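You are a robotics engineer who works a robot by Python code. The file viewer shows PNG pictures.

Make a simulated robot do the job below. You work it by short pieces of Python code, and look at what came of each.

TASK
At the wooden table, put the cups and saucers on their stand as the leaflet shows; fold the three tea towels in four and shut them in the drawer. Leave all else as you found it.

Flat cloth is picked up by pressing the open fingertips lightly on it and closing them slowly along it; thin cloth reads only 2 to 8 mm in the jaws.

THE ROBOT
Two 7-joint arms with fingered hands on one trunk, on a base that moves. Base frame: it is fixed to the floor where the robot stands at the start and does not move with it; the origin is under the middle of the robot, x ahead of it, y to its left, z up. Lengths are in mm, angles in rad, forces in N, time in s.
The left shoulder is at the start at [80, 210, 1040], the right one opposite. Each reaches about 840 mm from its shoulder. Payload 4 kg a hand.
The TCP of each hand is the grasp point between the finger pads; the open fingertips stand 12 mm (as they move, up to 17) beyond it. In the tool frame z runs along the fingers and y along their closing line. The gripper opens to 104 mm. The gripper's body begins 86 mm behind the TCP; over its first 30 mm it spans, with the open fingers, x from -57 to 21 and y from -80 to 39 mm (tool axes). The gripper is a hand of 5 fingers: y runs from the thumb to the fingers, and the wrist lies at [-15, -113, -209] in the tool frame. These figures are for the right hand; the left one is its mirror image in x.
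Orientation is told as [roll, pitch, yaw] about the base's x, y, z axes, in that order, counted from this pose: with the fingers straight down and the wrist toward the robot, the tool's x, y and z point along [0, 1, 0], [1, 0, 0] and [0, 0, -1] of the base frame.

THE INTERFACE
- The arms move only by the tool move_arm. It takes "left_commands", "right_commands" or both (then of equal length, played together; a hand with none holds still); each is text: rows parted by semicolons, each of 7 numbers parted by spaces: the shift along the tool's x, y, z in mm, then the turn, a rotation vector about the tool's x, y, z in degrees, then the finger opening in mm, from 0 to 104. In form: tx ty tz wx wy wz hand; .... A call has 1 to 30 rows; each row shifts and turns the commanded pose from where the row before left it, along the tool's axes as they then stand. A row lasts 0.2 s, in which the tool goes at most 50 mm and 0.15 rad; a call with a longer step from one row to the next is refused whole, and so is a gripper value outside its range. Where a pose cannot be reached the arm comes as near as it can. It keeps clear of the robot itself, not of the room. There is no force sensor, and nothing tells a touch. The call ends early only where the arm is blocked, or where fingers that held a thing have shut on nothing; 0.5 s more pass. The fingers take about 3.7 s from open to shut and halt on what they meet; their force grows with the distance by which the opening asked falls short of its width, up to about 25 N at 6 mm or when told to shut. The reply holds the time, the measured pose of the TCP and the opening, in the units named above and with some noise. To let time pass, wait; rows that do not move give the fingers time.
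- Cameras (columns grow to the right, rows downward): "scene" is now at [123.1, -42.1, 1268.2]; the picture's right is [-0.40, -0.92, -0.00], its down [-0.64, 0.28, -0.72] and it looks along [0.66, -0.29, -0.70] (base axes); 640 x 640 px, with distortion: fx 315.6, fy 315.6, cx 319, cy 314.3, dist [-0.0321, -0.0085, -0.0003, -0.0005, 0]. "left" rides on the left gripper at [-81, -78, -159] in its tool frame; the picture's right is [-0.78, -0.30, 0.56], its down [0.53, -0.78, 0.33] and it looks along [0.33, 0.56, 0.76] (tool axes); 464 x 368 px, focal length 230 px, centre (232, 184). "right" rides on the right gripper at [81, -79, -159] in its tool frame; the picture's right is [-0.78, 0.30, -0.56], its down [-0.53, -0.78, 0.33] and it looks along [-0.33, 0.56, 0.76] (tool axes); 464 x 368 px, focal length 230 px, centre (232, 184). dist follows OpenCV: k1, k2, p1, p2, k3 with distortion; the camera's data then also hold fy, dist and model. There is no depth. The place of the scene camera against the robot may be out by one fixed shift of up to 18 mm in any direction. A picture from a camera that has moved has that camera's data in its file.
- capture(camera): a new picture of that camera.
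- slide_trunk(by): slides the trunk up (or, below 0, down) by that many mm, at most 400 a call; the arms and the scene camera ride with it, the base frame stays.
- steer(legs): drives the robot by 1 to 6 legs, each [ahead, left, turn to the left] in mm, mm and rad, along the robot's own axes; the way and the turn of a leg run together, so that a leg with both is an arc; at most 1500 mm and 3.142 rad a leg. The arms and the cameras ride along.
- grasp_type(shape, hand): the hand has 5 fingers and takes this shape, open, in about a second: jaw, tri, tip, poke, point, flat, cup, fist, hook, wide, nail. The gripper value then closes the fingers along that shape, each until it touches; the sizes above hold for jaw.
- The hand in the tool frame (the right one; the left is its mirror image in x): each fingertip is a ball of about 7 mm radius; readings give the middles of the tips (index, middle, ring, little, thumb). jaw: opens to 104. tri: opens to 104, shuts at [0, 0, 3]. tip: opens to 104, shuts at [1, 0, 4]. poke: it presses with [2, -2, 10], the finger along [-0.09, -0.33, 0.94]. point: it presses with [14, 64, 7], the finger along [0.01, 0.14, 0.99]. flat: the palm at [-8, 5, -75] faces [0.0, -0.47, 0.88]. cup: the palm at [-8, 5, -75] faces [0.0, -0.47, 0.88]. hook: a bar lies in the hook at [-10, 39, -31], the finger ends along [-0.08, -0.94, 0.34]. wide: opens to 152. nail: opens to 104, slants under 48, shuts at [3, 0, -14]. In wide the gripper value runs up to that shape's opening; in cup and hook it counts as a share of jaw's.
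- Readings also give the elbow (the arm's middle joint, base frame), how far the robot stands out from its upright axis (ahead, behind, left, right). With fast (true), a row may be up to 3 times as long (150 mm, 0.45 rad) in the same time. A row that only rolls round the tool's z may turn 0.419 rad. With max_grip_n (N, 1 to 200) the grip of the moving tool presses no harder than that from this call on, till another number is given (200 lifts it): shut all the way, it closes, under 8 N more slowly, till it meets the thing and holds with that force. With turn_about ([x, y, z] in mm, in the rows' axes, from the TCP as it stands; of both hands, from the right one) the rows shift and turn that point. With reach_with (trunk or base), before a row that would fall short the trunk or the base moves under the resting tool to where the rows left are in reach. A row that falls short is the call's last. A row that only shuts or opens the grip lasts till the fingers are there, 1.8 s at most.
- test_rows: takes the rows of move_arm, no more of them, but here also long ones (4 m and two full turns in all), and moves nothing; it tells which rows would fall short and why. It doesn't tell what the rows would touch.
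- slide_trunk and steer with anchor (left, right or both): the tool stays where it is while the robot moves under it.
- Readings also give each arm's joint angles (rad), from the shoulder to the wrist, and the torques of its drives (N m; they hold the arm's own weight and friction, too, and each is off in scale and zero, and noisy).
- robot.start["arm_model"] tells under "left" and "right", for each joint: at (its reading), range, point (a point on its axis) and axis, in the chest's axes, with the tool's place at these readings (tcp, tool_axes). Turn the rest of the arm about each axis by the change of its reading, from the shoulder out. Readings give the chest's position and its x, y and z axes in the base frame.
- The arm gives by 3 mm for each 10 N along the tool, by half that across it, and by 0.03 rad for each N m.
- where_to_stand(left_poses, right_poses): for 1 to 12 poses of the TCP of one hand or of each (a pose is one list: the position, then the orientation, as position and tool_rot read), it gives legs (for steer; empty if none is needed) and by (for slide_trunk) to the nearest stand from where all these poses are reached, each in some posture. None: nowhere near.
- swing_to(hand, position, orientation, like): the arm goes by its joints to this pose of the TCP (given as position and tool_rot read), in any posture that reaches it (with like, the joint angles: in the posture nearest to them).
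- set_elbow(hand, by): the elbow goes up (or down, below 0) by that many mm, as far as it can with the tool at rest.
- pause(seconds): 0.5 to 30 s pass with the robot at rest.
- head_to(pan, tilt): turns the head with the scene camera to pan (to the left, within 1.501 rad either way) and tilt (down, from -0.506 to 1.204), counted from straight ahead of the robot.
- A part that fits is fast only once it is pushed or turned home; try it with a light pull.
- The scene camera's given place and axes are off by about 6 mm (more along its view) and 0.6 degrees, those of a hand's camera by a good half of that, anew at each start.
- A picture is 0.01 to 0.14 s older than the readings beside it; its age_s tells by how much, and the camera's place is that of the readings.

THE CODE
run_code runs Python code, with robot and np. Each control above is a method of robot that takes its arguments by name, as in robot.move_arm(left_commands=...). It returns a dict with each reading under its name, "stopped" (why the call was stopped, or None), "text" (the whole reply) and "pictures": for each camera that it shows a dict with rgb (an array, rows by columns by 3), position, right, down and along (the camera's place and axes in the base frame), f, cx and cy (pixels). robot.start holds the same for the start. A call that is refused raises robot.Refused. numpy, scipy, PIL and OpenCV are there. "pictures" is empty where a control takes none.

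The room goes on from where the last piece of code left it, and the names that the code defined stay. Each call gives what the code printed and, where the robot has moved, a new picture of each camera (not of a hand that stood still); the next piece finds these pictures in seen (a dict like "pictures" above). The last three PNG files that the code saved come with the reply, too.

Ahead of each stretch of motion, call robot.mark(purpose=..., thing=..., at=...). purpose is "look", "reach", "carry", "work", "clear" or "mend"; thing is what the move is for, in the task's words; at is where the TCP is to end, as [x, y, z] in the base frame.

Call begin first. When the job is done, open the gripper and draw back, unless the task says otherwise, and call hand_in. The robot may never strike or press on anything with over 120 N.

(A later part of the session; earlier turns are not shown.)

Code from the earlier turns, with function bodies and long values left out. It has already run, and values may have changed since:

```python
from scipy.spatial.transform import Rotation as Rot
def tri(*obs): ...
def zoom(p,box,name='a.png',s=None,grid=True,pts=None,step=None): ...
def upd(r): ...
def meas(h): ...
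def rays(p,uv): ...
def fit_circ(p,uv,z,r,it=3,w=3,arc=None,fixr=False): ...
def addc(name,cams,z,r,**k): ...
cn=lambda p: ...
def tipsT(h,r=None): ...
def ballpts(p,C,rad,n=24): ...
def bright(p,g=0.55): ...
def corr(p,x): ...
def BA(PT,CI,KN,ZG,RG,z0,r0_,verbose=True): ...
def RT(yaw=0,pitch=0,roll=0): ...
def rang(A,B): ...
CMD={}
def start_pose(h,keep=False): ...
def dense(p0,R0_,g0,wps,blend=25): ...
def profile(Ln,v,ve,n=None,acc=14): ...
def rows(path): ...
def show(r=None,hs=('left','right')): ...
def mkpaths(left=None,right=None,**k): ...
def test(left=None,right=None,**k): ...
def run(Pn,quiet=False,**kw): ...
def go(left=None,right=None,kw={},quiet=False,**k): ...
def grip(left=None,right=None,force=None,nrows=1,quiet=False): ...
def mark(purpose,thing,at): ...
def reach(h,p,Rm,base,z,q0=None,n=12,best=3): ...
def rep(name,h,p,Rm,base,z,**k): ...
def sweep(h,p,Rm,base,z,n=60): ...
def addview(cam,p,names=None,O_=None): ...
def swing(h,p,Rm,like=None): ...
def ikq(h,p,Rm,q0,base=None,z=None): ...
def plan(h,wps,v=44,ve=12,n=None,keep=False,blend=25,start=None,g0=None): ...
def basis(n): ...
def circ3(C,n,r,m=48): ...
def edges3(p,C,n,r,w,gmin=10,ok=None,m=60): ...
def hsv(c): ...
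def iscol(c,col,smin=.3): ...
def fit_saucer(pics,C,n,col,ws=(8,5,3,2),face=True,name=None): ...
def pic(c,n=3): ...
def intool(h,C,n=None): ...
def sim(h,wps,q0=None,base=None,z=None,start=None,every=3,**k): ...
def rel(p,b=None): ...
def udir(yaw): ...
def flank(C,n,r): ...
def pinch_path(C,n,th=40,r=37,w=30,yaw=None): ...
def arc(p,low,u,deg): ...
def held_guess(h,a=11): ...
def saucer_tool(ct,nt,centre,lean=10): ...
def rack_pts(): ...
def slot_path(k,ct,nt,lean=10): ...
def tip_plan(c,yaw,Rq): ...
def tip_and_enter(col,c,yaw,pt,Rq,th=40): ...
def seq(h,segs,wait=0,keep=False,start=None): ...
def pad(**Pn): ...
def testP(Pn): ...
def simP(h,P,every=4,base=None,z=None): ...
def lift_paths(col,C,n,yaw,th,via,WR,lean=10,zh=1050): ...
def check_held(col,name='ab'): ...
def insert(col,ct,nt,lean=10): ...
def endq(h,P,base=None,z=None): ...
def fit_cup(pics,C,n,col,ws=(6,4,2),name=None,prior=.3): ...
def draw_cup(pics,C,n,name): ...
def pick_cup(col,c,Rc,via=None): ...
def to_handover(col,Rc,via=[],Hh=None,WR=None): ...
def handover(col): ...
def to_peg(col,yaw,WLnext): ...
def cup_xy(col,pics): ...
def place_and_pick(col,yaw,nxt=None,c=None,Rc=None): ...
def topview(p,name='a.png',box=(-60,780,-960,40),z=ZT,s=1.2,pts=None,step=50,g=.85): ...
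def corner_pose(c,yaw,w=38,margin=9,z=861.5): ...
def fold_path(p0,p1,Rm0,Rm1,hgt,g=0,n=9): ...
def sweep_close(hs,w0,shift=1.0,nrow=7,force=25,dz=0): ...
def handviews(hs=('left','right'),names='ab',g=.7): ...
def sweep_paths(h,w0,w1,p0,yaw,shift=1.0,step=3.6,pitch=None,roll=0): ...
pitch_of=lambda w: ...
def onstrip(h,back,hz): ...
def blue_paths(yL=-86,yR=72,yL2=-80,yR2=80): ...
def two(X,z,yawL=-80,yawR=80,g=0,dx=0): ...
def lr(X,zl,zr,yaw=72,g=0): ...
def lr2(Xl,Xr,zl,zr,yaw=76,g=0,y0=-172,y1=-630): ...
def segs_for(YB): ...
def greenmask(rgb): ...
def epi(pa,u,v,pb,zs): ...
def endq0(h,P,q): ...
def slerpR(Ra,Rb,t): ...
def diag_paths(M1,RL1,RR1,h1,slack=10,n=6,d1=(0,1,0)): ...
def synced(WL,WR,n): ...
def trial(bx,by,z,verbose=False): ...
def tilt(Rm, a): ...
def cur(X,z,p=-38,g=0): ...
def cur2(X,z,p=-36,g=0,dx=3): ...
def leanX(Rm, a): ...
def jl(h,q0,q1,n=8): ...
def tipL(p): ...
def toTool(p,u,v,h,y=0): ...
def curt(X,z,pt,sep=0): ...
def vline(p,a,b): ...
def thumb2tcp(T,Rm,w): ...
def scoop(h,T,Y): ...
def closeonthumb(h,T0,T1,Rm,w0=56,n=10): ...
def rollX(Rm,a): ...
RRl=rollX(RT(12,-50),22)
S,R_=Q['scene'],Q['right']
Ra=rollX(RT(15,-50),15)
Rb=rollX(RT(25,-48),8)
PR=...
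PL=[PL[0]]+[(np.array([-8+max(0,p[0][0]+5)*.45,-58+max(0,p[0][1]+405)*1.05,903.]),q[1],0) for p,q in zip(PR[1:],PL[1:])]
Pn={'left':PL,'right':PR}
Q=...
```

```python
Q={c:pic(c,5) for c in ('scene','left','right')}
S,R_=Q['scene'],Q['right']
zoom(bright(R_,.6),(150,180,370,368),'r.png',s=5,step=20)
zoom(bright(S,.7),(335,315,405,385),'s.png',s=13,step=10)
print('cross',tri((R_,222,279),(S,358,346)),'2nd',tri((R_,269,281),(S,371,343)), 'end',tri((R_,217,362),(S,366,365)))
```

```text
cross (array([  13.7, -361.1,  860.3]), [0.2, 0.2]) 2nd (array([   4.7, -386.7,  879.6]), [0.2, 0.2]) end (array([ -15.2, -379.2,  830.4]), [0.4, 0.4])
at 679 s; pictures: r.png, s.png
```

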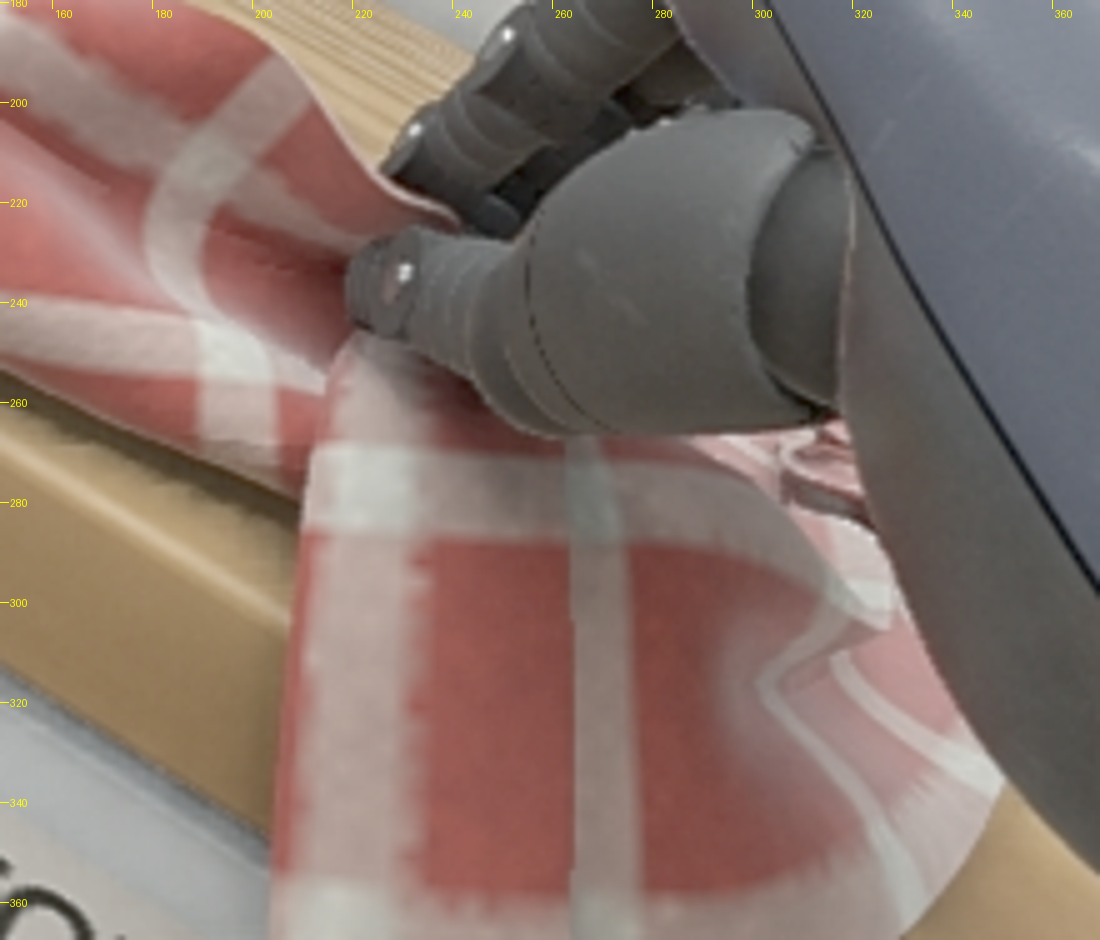

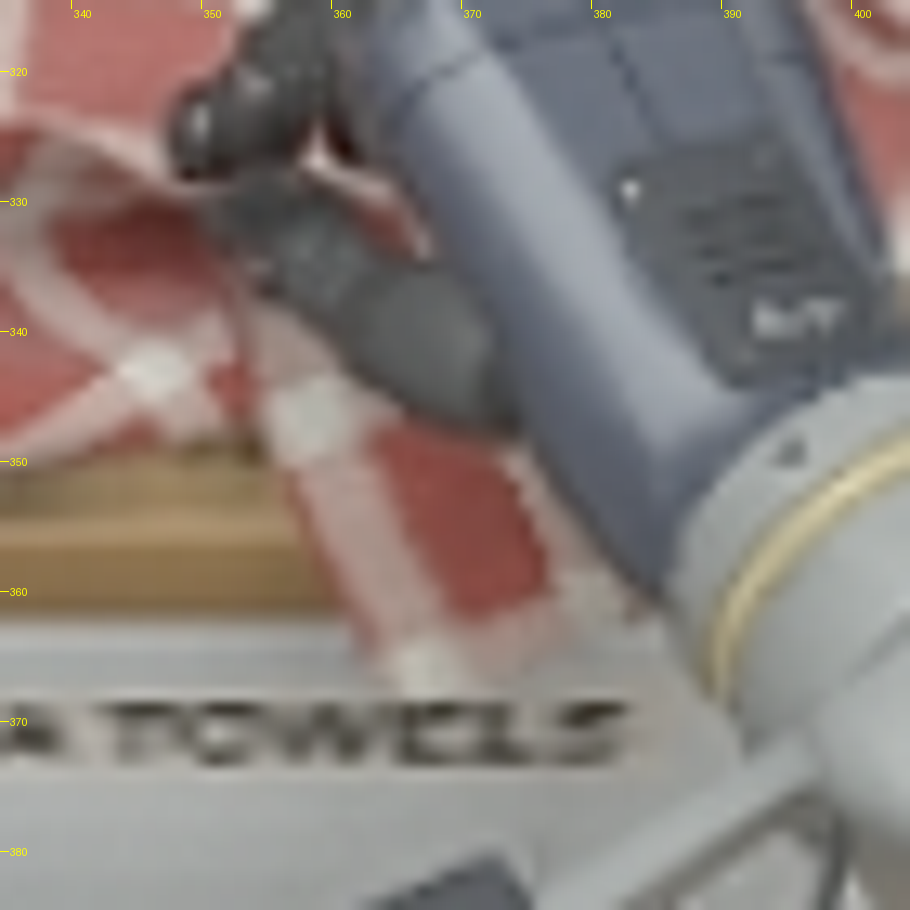

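```python
for wl in ([((15,-60,903),RT(10,-58),0)],[((5,-75,903),RT(15,-58),0)],[((-10,-50,903),RT(5,-60),0),((20,-75,903),RT(15,-58),0)],[((-10,-60,895),RT(15,-62),0),((30,-75,903),RT(15,-55),0)]):
    P=plan('left',wl,v=20,ve=8); print(len(P),endq('left',P))
    P2=plan('left',wl+[((20,-60,1050),RT(0,-50),0),((-50,-40,1215),RT(0,-45),0)]); print('   curtain',endq('left',P2))
```

```text
13 ([-1.84, -0.27, 1.57, 1.72, -1.22, -0.49, 1.43], np.float64(0.03), np.float64(4.3), np.float64(0.83), 845)
   curtain ([-0.27, 1.18, 0.47, 2.08, -0.14, -1.73, -0.44], np.float64(0.04), np.float64(0.1), np.float64(0.77), 844)
15 ([-1.48, 0.46, 1.69, 1.72, -0.25, 0.01, -0.22], np.float64(0.04), np.float64(0.2), np.float64(0.48), 844)
   curtain ([-0.38, 1.23, 0.58, 2.08, -0.23, -1.71, -0.56], np.float64(0.04), np.float64(0.2), np.float64(0.44), 844)
15 ([0.04, 0.09, -0.23, 1.67, -1.38, -0.46, 1.33], np.float64(0.04), np.float64(0.2), np.float64(1.05), 843)
   curtain ([-0.32, 1.2, 0.52, 2.08, -0.18, -1.72, -0.5], np.float64(0.05), np.float64(0.2), np.float64(0.7), 846)
17 ([-0.17, 0.13, 0.01, 1.66, 1.95, 0.47, -2.01], np.float64(0.05), np.float64(0.1), np.float64(0.91), 843)
   curtain ([1.62, 2.13, -1.56, 2.1, 2.83, 0.39, -0.66], np.float64(0.03), np.float64(42.4), np.float64(1.53), 844)
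at 679 s; pictures: none, as the robot has not moved
```

```python
PL=plan('left',[((12,-66,905),RT(12,-52),0)],v=20,ve=8)
PR=plan('right',[((48,-410,884),Rb,0)],v=20,ve=8,n=len(PL)-1)
print(endq('left',PL))
Pn={'left':PL,'right':PR}
if testP(Pn):
    mark('mend','red tea towel',(48,-410,884))
    r=run(Pn)
    Q={c:pic(c,4) for c in ('scene','left','right')}
    S,R_=Q['scene'],Q['right']
    zoom(bright(R_,.6),(150,180,370,368),'r.png',s=5,step=20)
    zoom(bright(S,.7),(340,300,450,390),'s.png',s=9,step=10)
```

```text
([-1.84, -0.37, 1.46, 1.78, -0.99, -0.71, 1.28], np.float64(0.03), np.float64(26.1), np.float64(0.53), 848)
13 rows: left hand would fall short: row 12 (row 12: joint 1 at its end (1 is at the shoulder); short by 4.0 mm and 0.035 rad; another posture of the arm reaches the last pose; with reach_with the robot looks for a place from which the rows are in reach)
left fingertips at the last pose, as now bent (base frame): [[683.0, -18.0, 904.0], [685.0, 2.0, 904.0], [680.0, 19.0, 904.0], [673.0, 33.0, 914.0], [678.0, -7.0, 899.0]]
right fingertips at the last pose, as now bent (base frame): [[632.0, -347.0, 885.0], [632.0, -361.0, 882.0], [631.0, -377.0, 880.0], [625.0, -395.0, 888.0], [624.0, -351.0, 876.0]]
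at 682 s; pictures: scene
```

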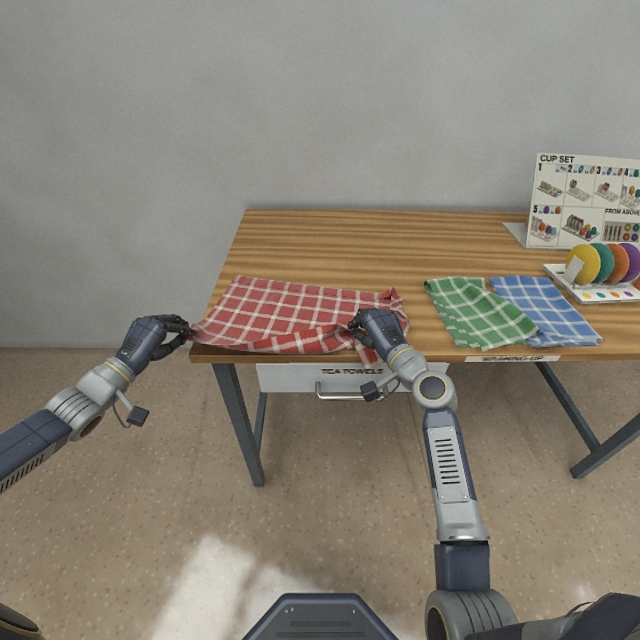

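```python
for wl in ([((-12,-58,900),RT(0,-58),0)],[((-25,-58,900),RT(0,-58),0)],[((-30,-30,900),RT(-12,-58),0),((-25,-66,900),RT(5,-55),0)],[((-35,-30,900),RT(-12,-58),0),((-30,-66,900),RT(8,-52),0),((15,-70,905),RT(8,-50),0)]):
    P=plan('left',wl,v=20,ve=8); print(len(P),endq('left',P),testP({'left':P})); simP('left',P,every=3)
```

```text
10 rows: every row is in reach
11 ([-0.95, -0.1, 0.99, 1.79, 0.3, -0.08, -0.21], np.float64(0.04), np.float64(0.2), np.float64(0.22), 846) True
   l 2 [  6. -16. 902.] q [-1.69, -0.92, 1.32, 1.56, 0.69, 0.3, 0.21] el [-493.  174.  966.] m 0.18 
   l 5 [ -3. -36. 901.] q [-1.56, -0.53, 1.43, 1.7, 0.6, 0.04, -0.07] el [-526.   84.  886.] m 0.31 
   l 8 [-11. -55. 900.] q [-1.17, -0.14, 1.2, 1.78, 0.38, -0.08, -0.25] el [-541.  -32.  847.] m 0.69 
   l 9 [-12. -58. 900.] q [-0.95, -0.1, 0.99, 1.79, 0.3, -0.08, -0.21] el [-542.  -46.  846.] m 0.78 
10 rows: every row is in reach
11 ([-0.68, -0.13, 0.72, 1.83, 0.27, -0.07, -0.18], np.float64(0.04), np.float64(0.2), np.float64(0.31), 848) True
   l 2 [  2. -16. 902.] q [-1.67, -0.92, 1.31, 1.57, 0.69, 0.3, 0.21] el [-497.  174.  966.] m 0.19 
   l 5 [-11. -36. 901.] q [-1.5, -0.53, 1.38, 1.73, 0.6, 0.05, -0.07] el [-534.   84.  886.] m 0.37 
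   l 8 [-23. -55. 900.] q [-0.94, -0.16, 0.97, 1.82, 0.37, -0.07, -0.23] el [-554.  -30.  849.] m 0.75 
   l 9 [-25. -58. 900.] q [-0.68, -0.13, 0.72, 1.83, 0.27, -0.07, -0.18] el [-556.  -45.  848.] m 0.74 
11 rows: every row is in reach
12 ([-0.2, -0.09, 0.19, 1.86, -0.58, -0.2, 0.58], np.float64(0.05), np.float64(0.2), np.float64(0.48), 846) True
   l 2 [-11. -16. 901.] q [-1.61, -0.9, 1.28, 1.62, 0.68, 0.29, 0.19] el [-512.  170.  962.] m 0.25 
   l 5 [-29. -36. 900.] q [-1.35, -0.5, 1.27, 1.79, 0.57, 0.02, -0.1] el [-554.   71.  882.] m 0.51 
   l 8 [-26. -57. 900.] q [-0.63, -0.12, 0.68, 1.85, 0.1, -0.14, -0.03] el [-554.  -49.  847.] m 0.71 
   l 10 [-25. -66. 900.] q [-0.2, -0.09, 0.19, 1.86, -0.58, -0.2, 0.58] el [-551.  -63.  846.] m 0.70 
14 rows: every row is in reach
15 ([-0.31, 0.1, 0.27, 1.78, -0.5, -0.4, 0.45], np.float64(0.05), np.float64(0.2), np.float64(0.41), 843) True
   l 2 [-15. -17. 901.] q [-1.59, -0.89, 1.27, 1.64, 0.68, 0.28, 0.18] el [-517.  168.  959.] m 0.26 
   l 5 [-34. -36. 900.] q [-1.31, -0.48, 1.24, 1.81, 0.56, -0.0, -0.11] el [-560.   65.  880.] m 0.56 
   l 8 [-32. -54. 900.] q [-0.6, -0.13, 0.64, 1.89, 0.05, -0.2, 0.03] el [-557.  -49.  848.] m 0.68 
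   l 11 [-10. -68. 902.] q [-0.32, -0.01, 0.27, 1.85, -0.58, -0.37, 0.56] el [-527.  -68.  843.] m 0.71 
   l 13 [ 15. -70. 905.] q [-0.31, 0.1, 0.27, 1.78, -0.5, -0.4, 0.45] el [-498.  -78.  843.] m 0.78
at 686 s; pictures: scene
```

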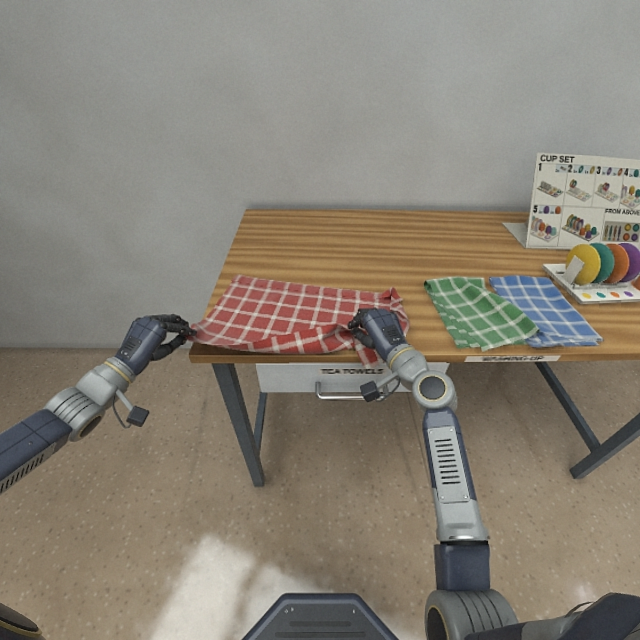

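```python
PL=plan('left',[((-30,-30,900),RT(-12,-58),0),((-25,-66,900),RT(5,-55),0)],v=20,ve=8)
PR=plan('right',[((46,-412,884),Rb,0)],v=20,ve=8,n=len(PL)-1)
Pn={'left':PL,'right':PR}
print([round(float(np.linalg.norm(a[0]-b[0]))) for a,b in zip(PL,PR)])
mark('mend','red tea towel',(46,-412,884))
r=run(Pn)
Q={c:pic(c,4) for c in ('scene','left','right')}
S,R_=Q['scene'],Q['right']
zoom(bright(R_,.6),(150,180,370,368),'r.png',s=5,step=20)
zoom(bright(S,.7),(340,300,450,390),'s.png',s=9,step=10)
```

```text
[352, 352, 353, 354, 355, 356, 356, 356, 355, 354, 354, 354]
t 689.2 stopped: None base [-585.914, -280.222, -0.01] chest z 1143.0
  left [-25.6 -66.8 899.8] rpy [ -0.2 -55.3   5. ] w 0.0 jaw elbow [-554.  -64.  846.] q [-0.18, -0.1, 0.16, 1.87, -0.6, -0.19, 0.6] err [-0.6 -0.8 -0.2] 0.3
  right [  46.3 -411.7  884.9] rpy [ 11.7 -50.9  15.9] w 0.0 jaw elbow [-443. -463.  851.] q [-0.26, 0.3, 0.47, 1.49, 1.17, -0.69, -1.12] err [0.3 0.3 0.9] 0.2
at 690 s; pictures: scene, right, left, r.png, s.png
```

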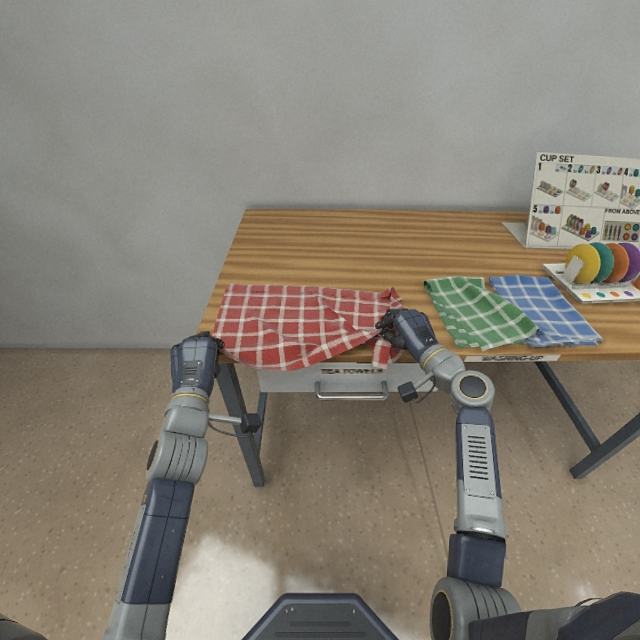

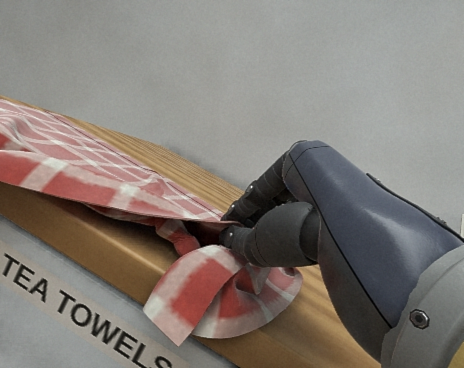

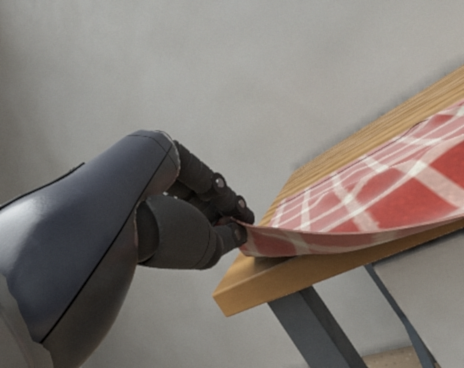

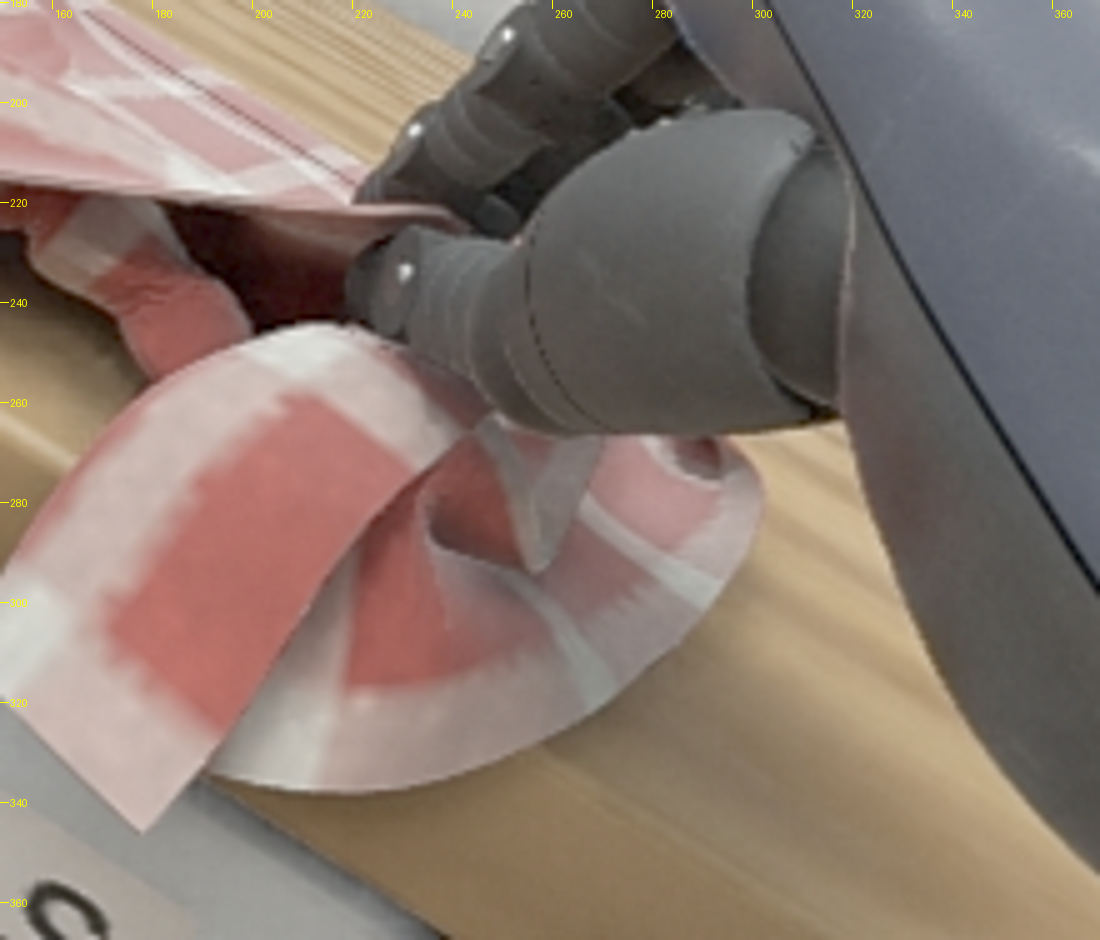

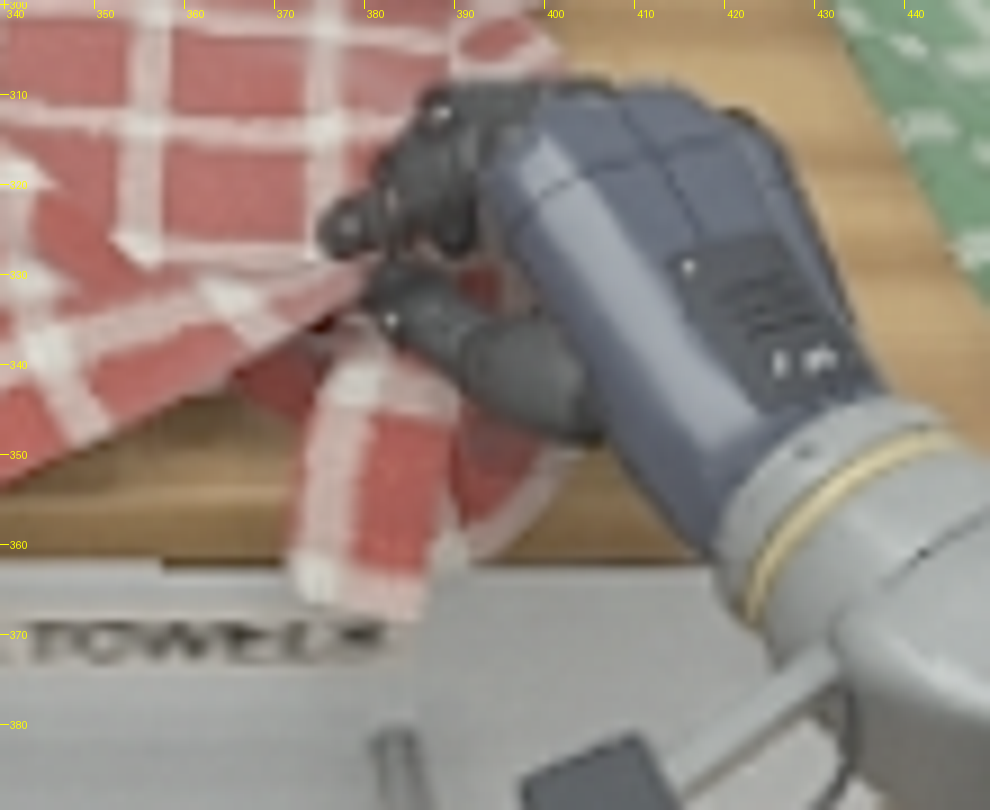

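```python
RRl=rollX(RT(5,-58),15)
Pn=mkpaths(right=[((42,-412,1005),RRl,0)],left=[((-15,-62,915),RT(3,-55),0)],v=30,ve=10)
print([round(float(np.linalg.norm(a[0]-b[0]))) for a,b in zip(Pn['left'],Pn['right'])],endq('left',Pn['left']),endq('right',Pn['right']))
mark('mend','red tea towel',(42,-412,1005))
r=run(Pn)
Q={c:pic(c,3) for c in ('scene','left','right')}
zoom(bright(Q['scene'],.7),(340,250,480,390),'s.png',s=7,step=20)
zoom(bright(Q['right'],.55),(100,150,360,368),'r.png',s=4,step=20)
```

```text
[353, 352, 353, 355, 357, 361, 364, 366] ([-0.29, -0.04, 0.33, 1.87, -0.11, -0.23, 0.12], np.float64(0.69), np.float64(0.2), np.float64(0.09), 844) ([-0.73, 0.35, 0.73, 1.78, 0.16, -0.39, -0.12], np.float64(0.78), np.float64(0.2), np.float64(0.25), 850)
t 691.9 stopped: None base [-585.914, -280.222, -0.01] chest z 1142.3
  left [-14.7 -62.  915.2] rpy [  0.4 -55.1   2.5] w 0.0 jaw elbow [-537.  -66.  843.] q [-0.29, -0.04, 0.33, 1.88, -0.08, -0.23, 0.09] err [ 0.3 -0.   0.2] 0.3
  right [  41.  -411.8 1004.4] rpy [ 27.7 -56.3 -18.3] w 0.0 jaw elbow [-452. -417.  856.] q [-0.76, 0.35, 0.77, 1.8, 0.18, -0.4, -0.14] err [-1.   0.2 -0.6] 0.1
at 693 s; pictures: scene, right, left, s.png, r.png
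```

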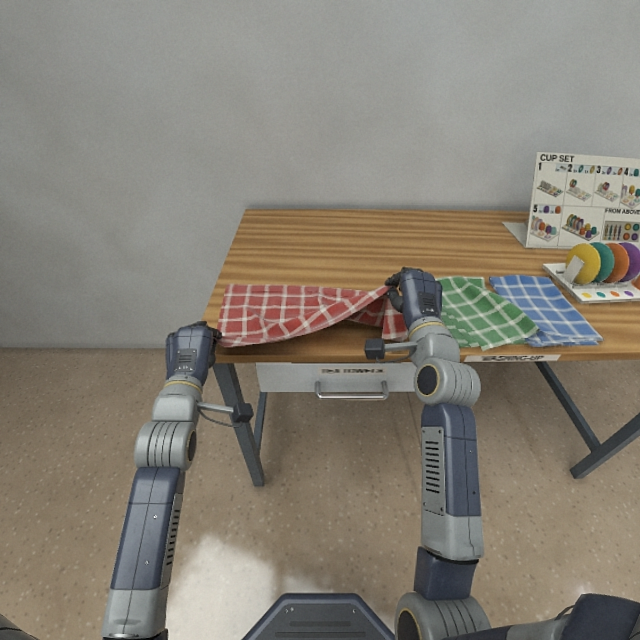

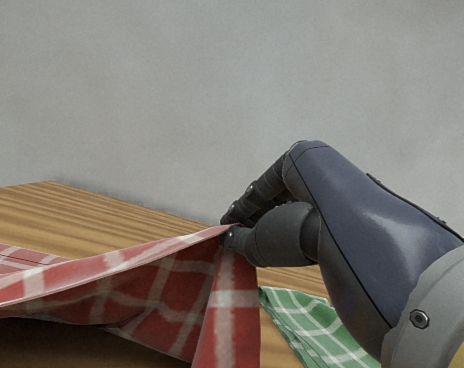

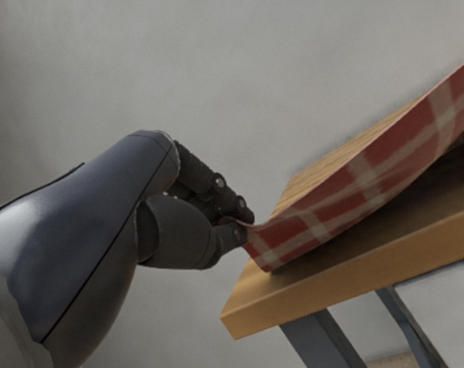

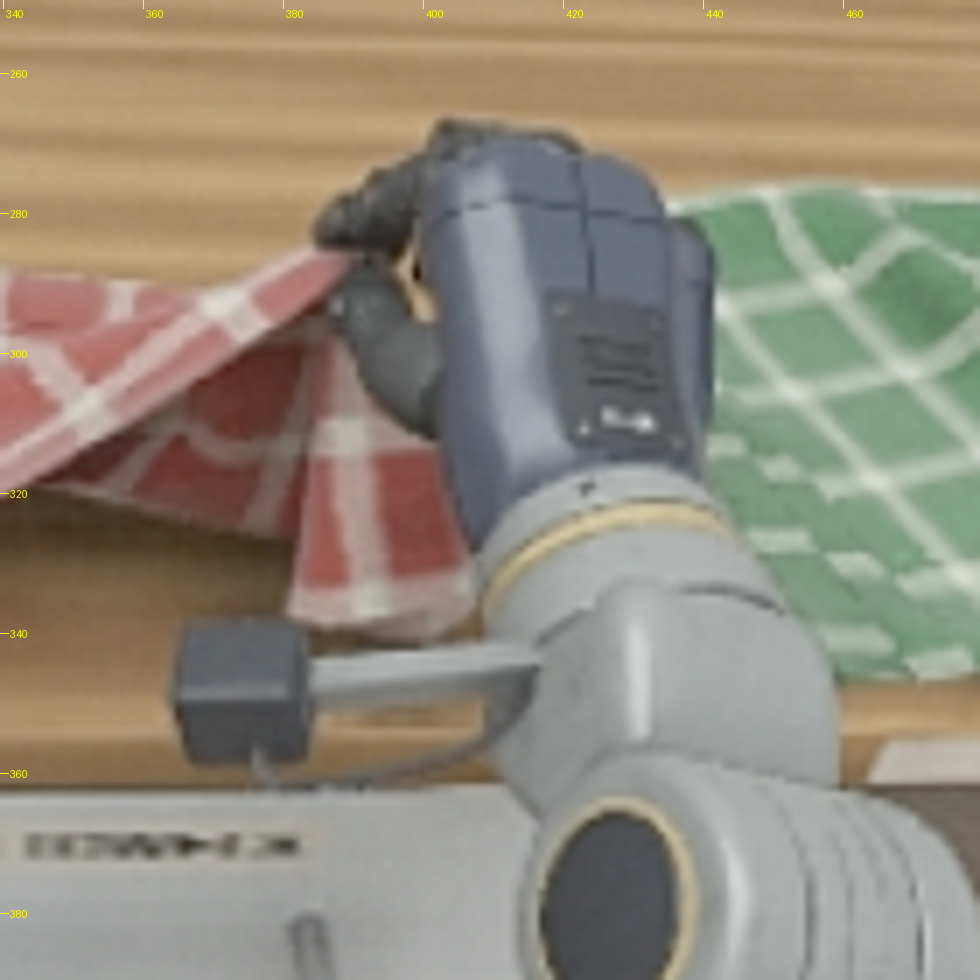

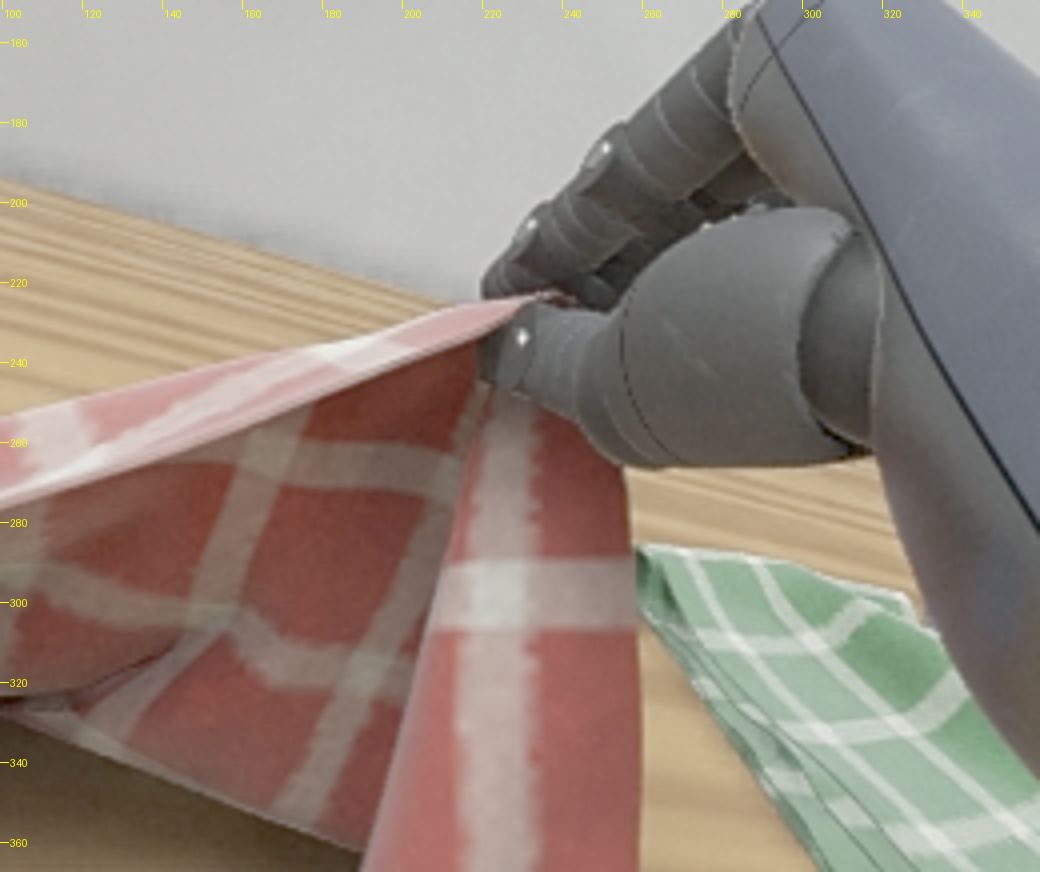

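```python
pl=meas('left')[0]; pr=CMD['right'][0]; u=(pr-pl)/np.linalg.norm(pr-pl)
Rs=rollX(RT(-3,-58),8)
print(np.linalg.norm(pr-pl),u.round(2),(Rs.T@u).round(2))
mark('work','red tea towel',pr+u*97)
R_before=Q['right']
P=[(pr,RRl,None),(pr,RRl,0),(pr+u*2,slerpR(RRl,Rs,.5),0),(pr+u*7,Rs,0)]+[(pr+u*s,Rs,0) for s in (13,21,30,39,47,53)]
r=run({'right':P},max_grip_n=3); show(r,('left',))
print(r['right_fingertips'],r['left_fingertips'],np.linalg.norm(meas('left')[0]-meas('right')[0]))
Q={c:pic(c,3) for c in ('scene','left','right')}
zoom(bright(Q['scene'],.7),(350,250,490,390),'s.png',s=7,step=20)
zoom(bright(Q['right'],.55),(100,150,360,368),'r.png',s=4,step=20)
zoom(bright(Q['left'],.6),(170,150,330,310),'l.png',s=5,grid=False)
```

```text
365.73133976550236 [ 0.2 -1.   0.2] [-0.9  0.4 -0. ]
t 694.7 stopped: None base [-585.914, -280.222, -0.01] chest z 1142.3
  right [  50.1 -456.  1015.6] rpy [ 14.5 -56.6 -14.1] w 0.0 jaw elbow [-433. -406.  864.] q [-0.72, 0.43, 0.79, 1.81, 0.03, -0.48, -0.19] err [-0.1  6.7 -2.4] 1.1
t 694.7 stopped: None base [-585.914, -280.222, -0.01] chest z 1142.3
  left [-14.2 -67.5 917.7] rpy [ -0.3 -55.4   2.6] w 0.0 jaw elbow [-536.  -66.  843.] q [-0.3, -0.04, 0.32, 1.88, -0.09, -0.23, 0.1] err [ 0.8 -5.5  2.7] 0.8
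[[7.3, 1.7, 3.2], [-10.9, 1.5, 3.3], [-28.2, -0.3, 0.7], [-43.5, 1.7, -11.6], [1.8, -11.8, 4.8]] [[-7.4, 9.0, 6.3], [10.7, 2.5, 5.6], [27.9, -1.7, 0.1], [42.1, 1.7, -11.7], [-0.6, -4.7, 2.9]] 405.7736684409179
at 695 s; pictures: scene, right, left, s.png, r.png, l.png
```

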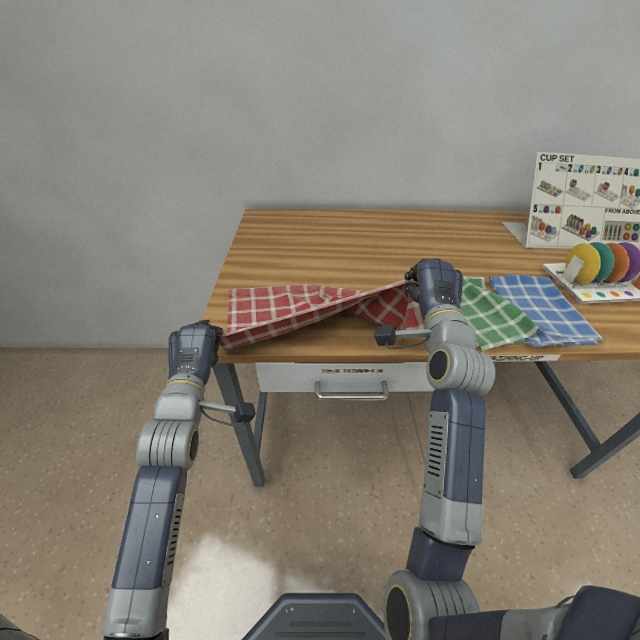

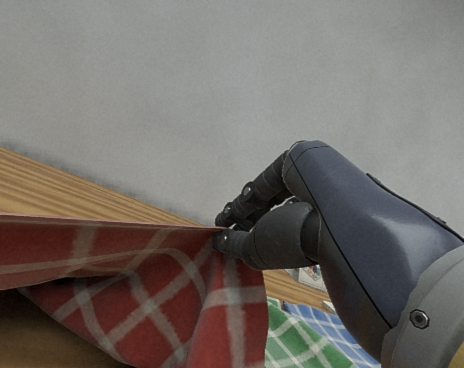

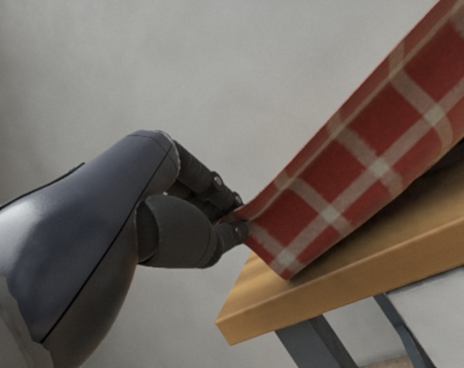

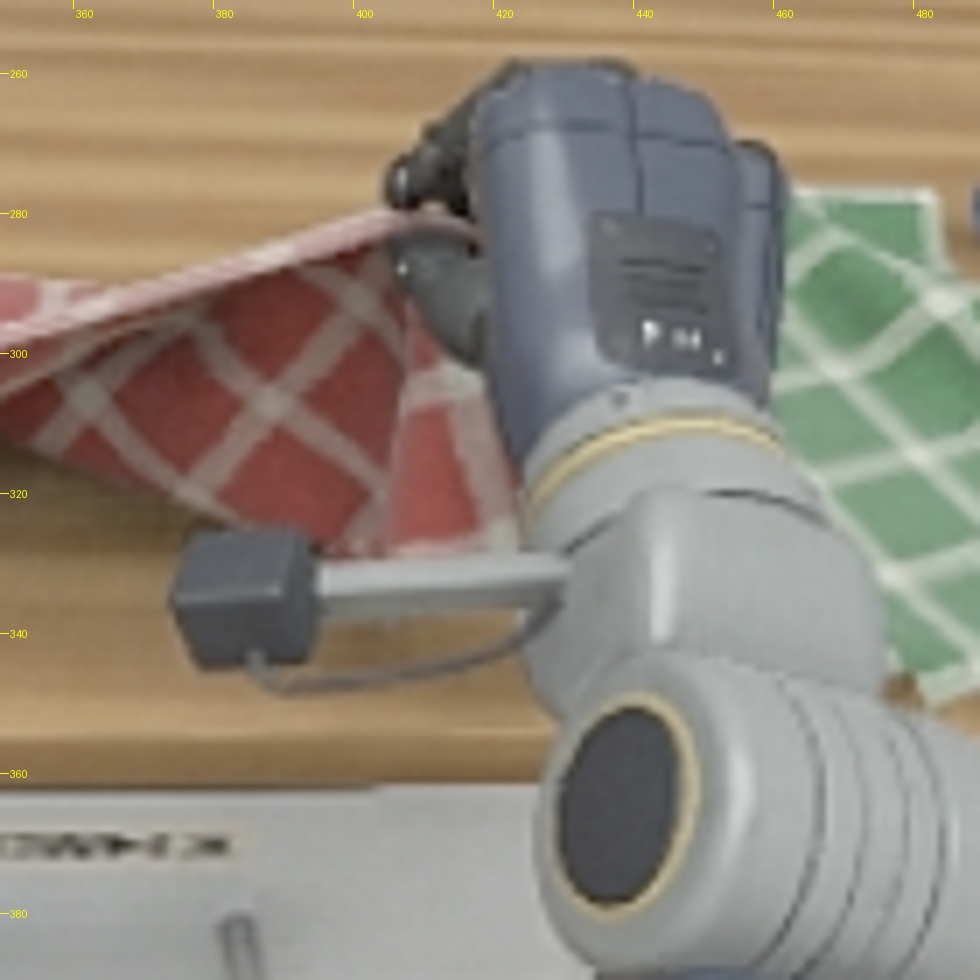

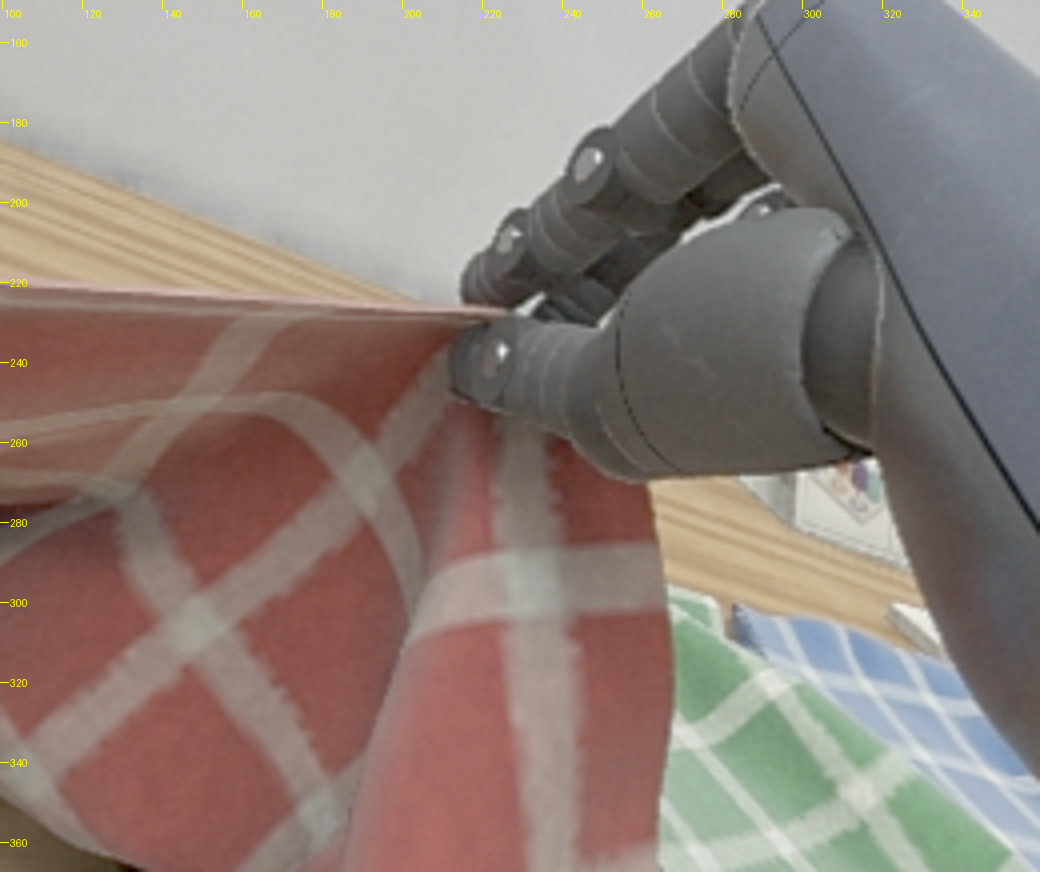

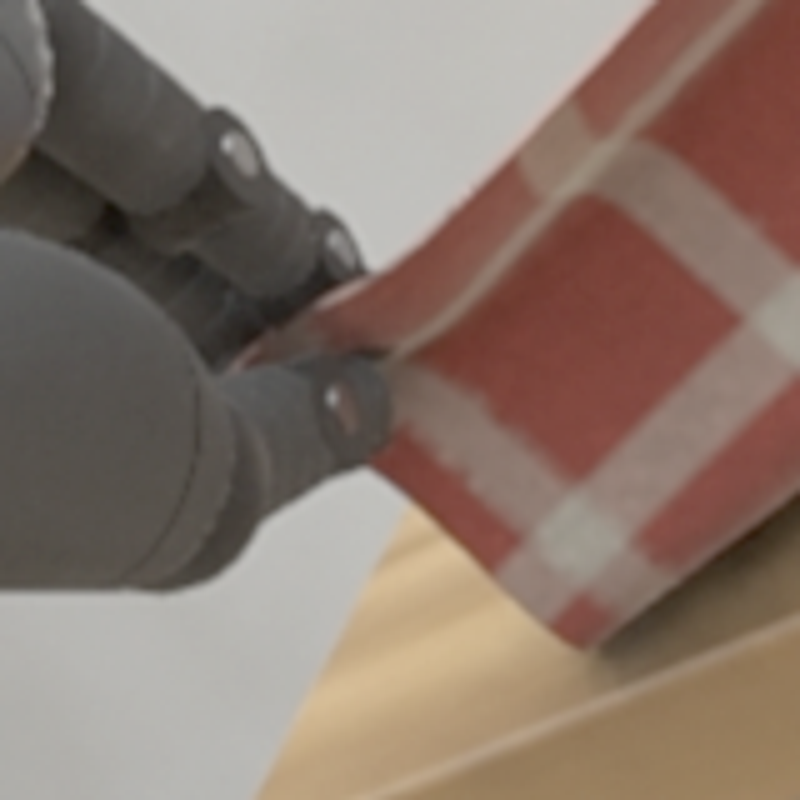

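```python
mark('mend','red tea towel',pr+u*2)
r=run({'right':plan('right',[(pr-u*2,Rs,0)],v=25,ve=12)},max_grip_n=16)
r=upd(robot.slide_trunk(by=188)); CMD.clear(); show(r)
def Rxz(x,z):
    z=np.array(z,float); z/=np.linalg.norm(z); x=np.array(x,float); x-=z*(x@z); x/=np.linalg.norm(x); return np.stack([x,np.cross(z,x),z],1)
pL=np.array([-8,-170,1545.]); d1=np.array([0,.16,.987]); pR=pL-d1*368
RLh=rollX(RT(-10,-62),20); RRh=Rxz(d1,(.98,-.17,-.1))
WL,WR=diag_paths((pL+pR)/2,RLh,RRh,184,slack=8,d1=d1)
Pn=synced(WL,WR,20)
print([round(float(np.linalg.norm(a[0]-b[0]))) for a,b in zip(Pn['left'],Pn['right'])])
print(endq('left',Pn['left']),endq('right',Pn['right']),testP(Pn))
```

```text
t 695.9 stopped: None base [-585.914, -280.222, -0.01] chest z 1142.3
  right [  42.5 -416.3 1006.7] rpy [ 14.8 -57.2 -16.3] w 0.0 jaw elbow [-454. -375.  869.] q [-1.0, 0.46, 0.98, 1.8, -0.29, -0.38, 0.01] err [ 0.8 -6.2  2.2] 0.9
t 698.8 stopped: None base [-585.914, -280.222, -0.01] chest z 1330.5
  left [ -14.   -61.4 1102. ] rpy [  0.4 -55.1   2.5] w 0.0 jaw elbow [-537.  -66. 1032.] q [-0.33, -0.04, 0.37, 1.88, -0.09, -0.23, 0.1] err  
  right [  43.  -416.1 1194. ] rpy [ 14.8 -57.1 -16.2] w 0.0 jaw elbow [-455. -375. 1058.] q [-1.01, 0.47, 0.99, 1.8, -0.27, -0.38, -0.01] err  
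[371, 369, 366, 363, 361, 359, 358, 356, 355, 354, 353, 353, 354, 355, 356, 358, 359, 361, 363, 366, 368]
20 rows: every row is in reach
([-0.26, 1.41, 0.09, 1.74, -0.03, -1.49, -0.43], np.float64(0.43), np.float64(0.2), np.float64(0.13), 1030) ([-1.33, 1.36, 1.85, 0.81, -0.14, 1.32, 0.18], np.float64(0.43), np.float64(0.2), np.float64(0.12), 1061) True
at 699 s; pictures: scene, right, left
```

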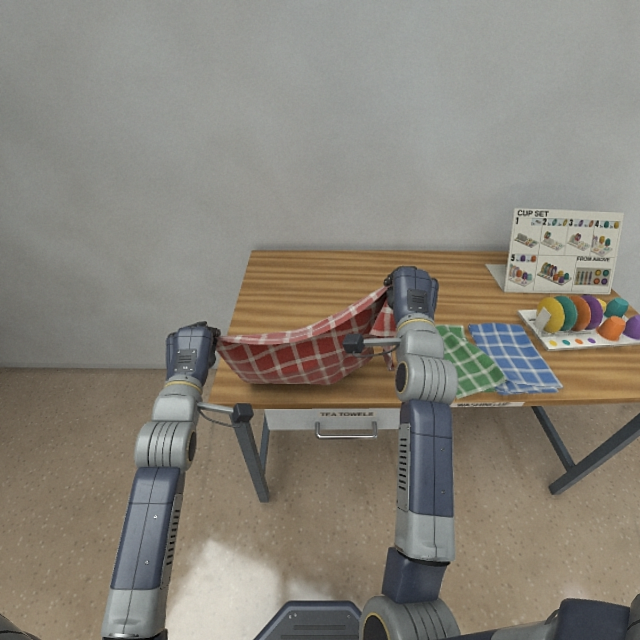

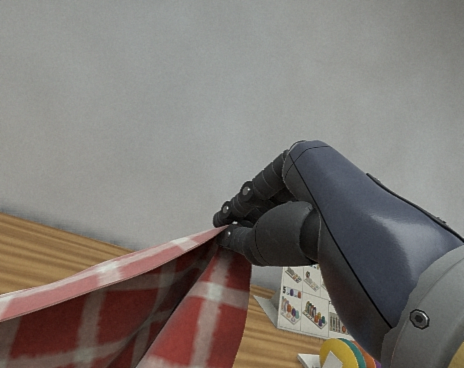

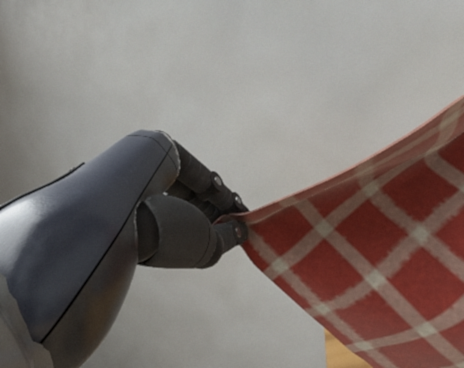

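```python
RLh=RT(-10,-62); pL=np.array([-8,-170,1545.])
pr,Rr_=meas('right')
Rr=RT(-4,0,88); pRp=np.array([0,-400,1005.])
PR=seq('right',[(4,44),([(pr-Rr_[:,2]*25+[0,-25,0],Rr_,44),((10,-450,1100),slerpR(Rr_,Rr,.5),44),(pRp,Rr,44)],dict(v=40,ve=10,blend=40))])
PL=seq('left',[([((-15,-110,1330),slerpR(meas('left')[1],RLh,.5),0),(pL,RLh,0)],dict(v=38,ve=9,blend=60))],wait=3)
Pn=pad(left=PL,right=PR)
simP('right',Pn['right']); simP('left',Pn['left']); testP(Pn)
```

```text
r 3 [  43. -416. 1194.] q [-1.0, 0.48, 0.99, 1.78, -0.27, -0.37, -0.01] el [-454. -373. 1059.] m 0.78 
   r 7 [  18. -444. 1176.] q [-0.8, 0.33, 0.88, 1.89, 0.18, -0.58, -0.07] el [-460. -419. 1043.] m 0.68 
   r 11 [  12. -449. 1117.] q [-0.55, 0.3, 0.87, 1.74, 0.77, -0.83, -0.21] el [-451. -437. 1041.] m 0.83 
   r 15 [   6. -431. 1063.] q [-0.4, 0.37, 0.91, 1.45, 1.06, -1.1, -0.26] el [-425. -438. 1047.] m 0.90 
   r 19 [   1. -405. 1015.] q [-0.25, 0.49, 0.92, 1.03, 1.17, -1.34, -0.29] el [-387. -444. 1060.] m 0.67 
   r 21 [   0. -400. 1005.] q [-0.21, 0.52, 0.92, 0.92, 1.18, -1.38, -0.31] el [-377. -447. 1064.] m 0.63 
   l 3 [ -14.  -64. 1115.] q [-0.34, -0.02, 0.38, 1.9, -0.04, -0.27, 0.04] el [-531.  -68. 1031.] m 0.67 
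   l 7 [ -15.  -92. 1248.] q [-0.33, 0.28, 0.36, 2.11, 0.06, -0.73, -0.14] el [-446.  -98. 1037.] m 0.46 
   l 11 [ -13. -126. 1388.] q [-0.31, 0.8, 0.27, 2.09, -0.02, -1.18, -0.19] el [-316. -139. 1108.] m 0.47 
   l 15 [  -9. -163. 1519.] q [-0.32, 1.27, 0.18, 1.86, -0.09, -1.39, -0.18] el [-241. -165. 1224.] m 0.62 
   l 19 [  -8. -170. 1545.] q [-0.33, 1.35, 0.17, 1.79, -0.1, -1.4, -0.17] el [-234. -168. 1247.] m 0.61 
   l 21 [  -8. -170. 1545.] q [-0.33, 1.35, 0.17, 1.79, -0.1, -1.4, -0.17] el [-234. -168. 1247.] m 0.61 
22 rows: every row is in reach
at 703 s; pictures: scene
```

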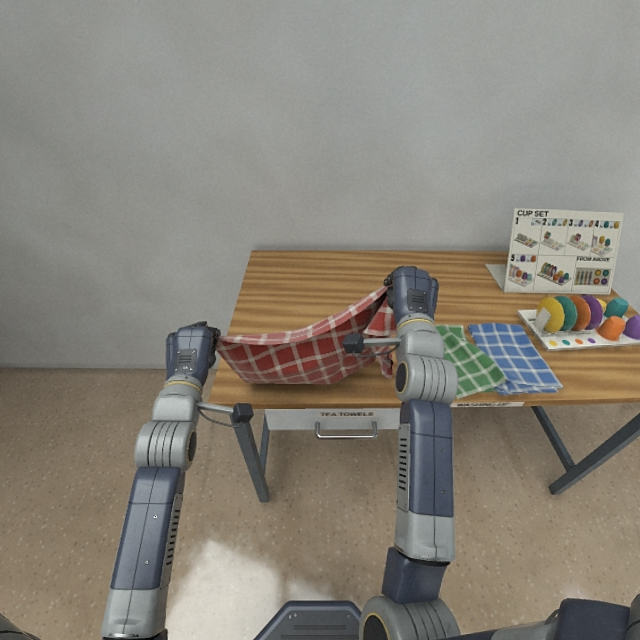

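```python
mark('mend','red tea towel',pL)
r=run(Pn)
r=upd(robot.pause(seconds=2.0))
Q={c:pic(c,2) for c in ('scene','right')}
zoom(bright(Q['scene'],.7),(180,40,400,400),'s.png',s=3,step=20)
zoom(bright(Q['right'],.6),(0,60,260,330),'r.png',s=4,step=20)
```

```text
t 708.9 stopped: None base [-585.914, -280.222, -0.01] chest z 1330.7
  left [  -7.7 -170.5 1546.2] rpy [ -0.5 -62.   -9.6] w 0.0 jaw elbow [-232. -163. 1249.] q [-0.31, 1.36, 0.15, 1.8, -0.09, -1.42, -0.14] err [ 0.3 -0.5  1.2] 0.2
  right [  -0.2 -400.3 1006.3] rpy [88.  -0.2 -3.8] w 43.6 jaw elbow [-381. -448. 1062.] q [-0.21, 0.5, 0.9, 0.95, 1.2, -1.38, -0.3] err [-0.2 -0.3  1.3] 0.3
at 711 s; pictures: scene, right, left, s.png, r.png
```

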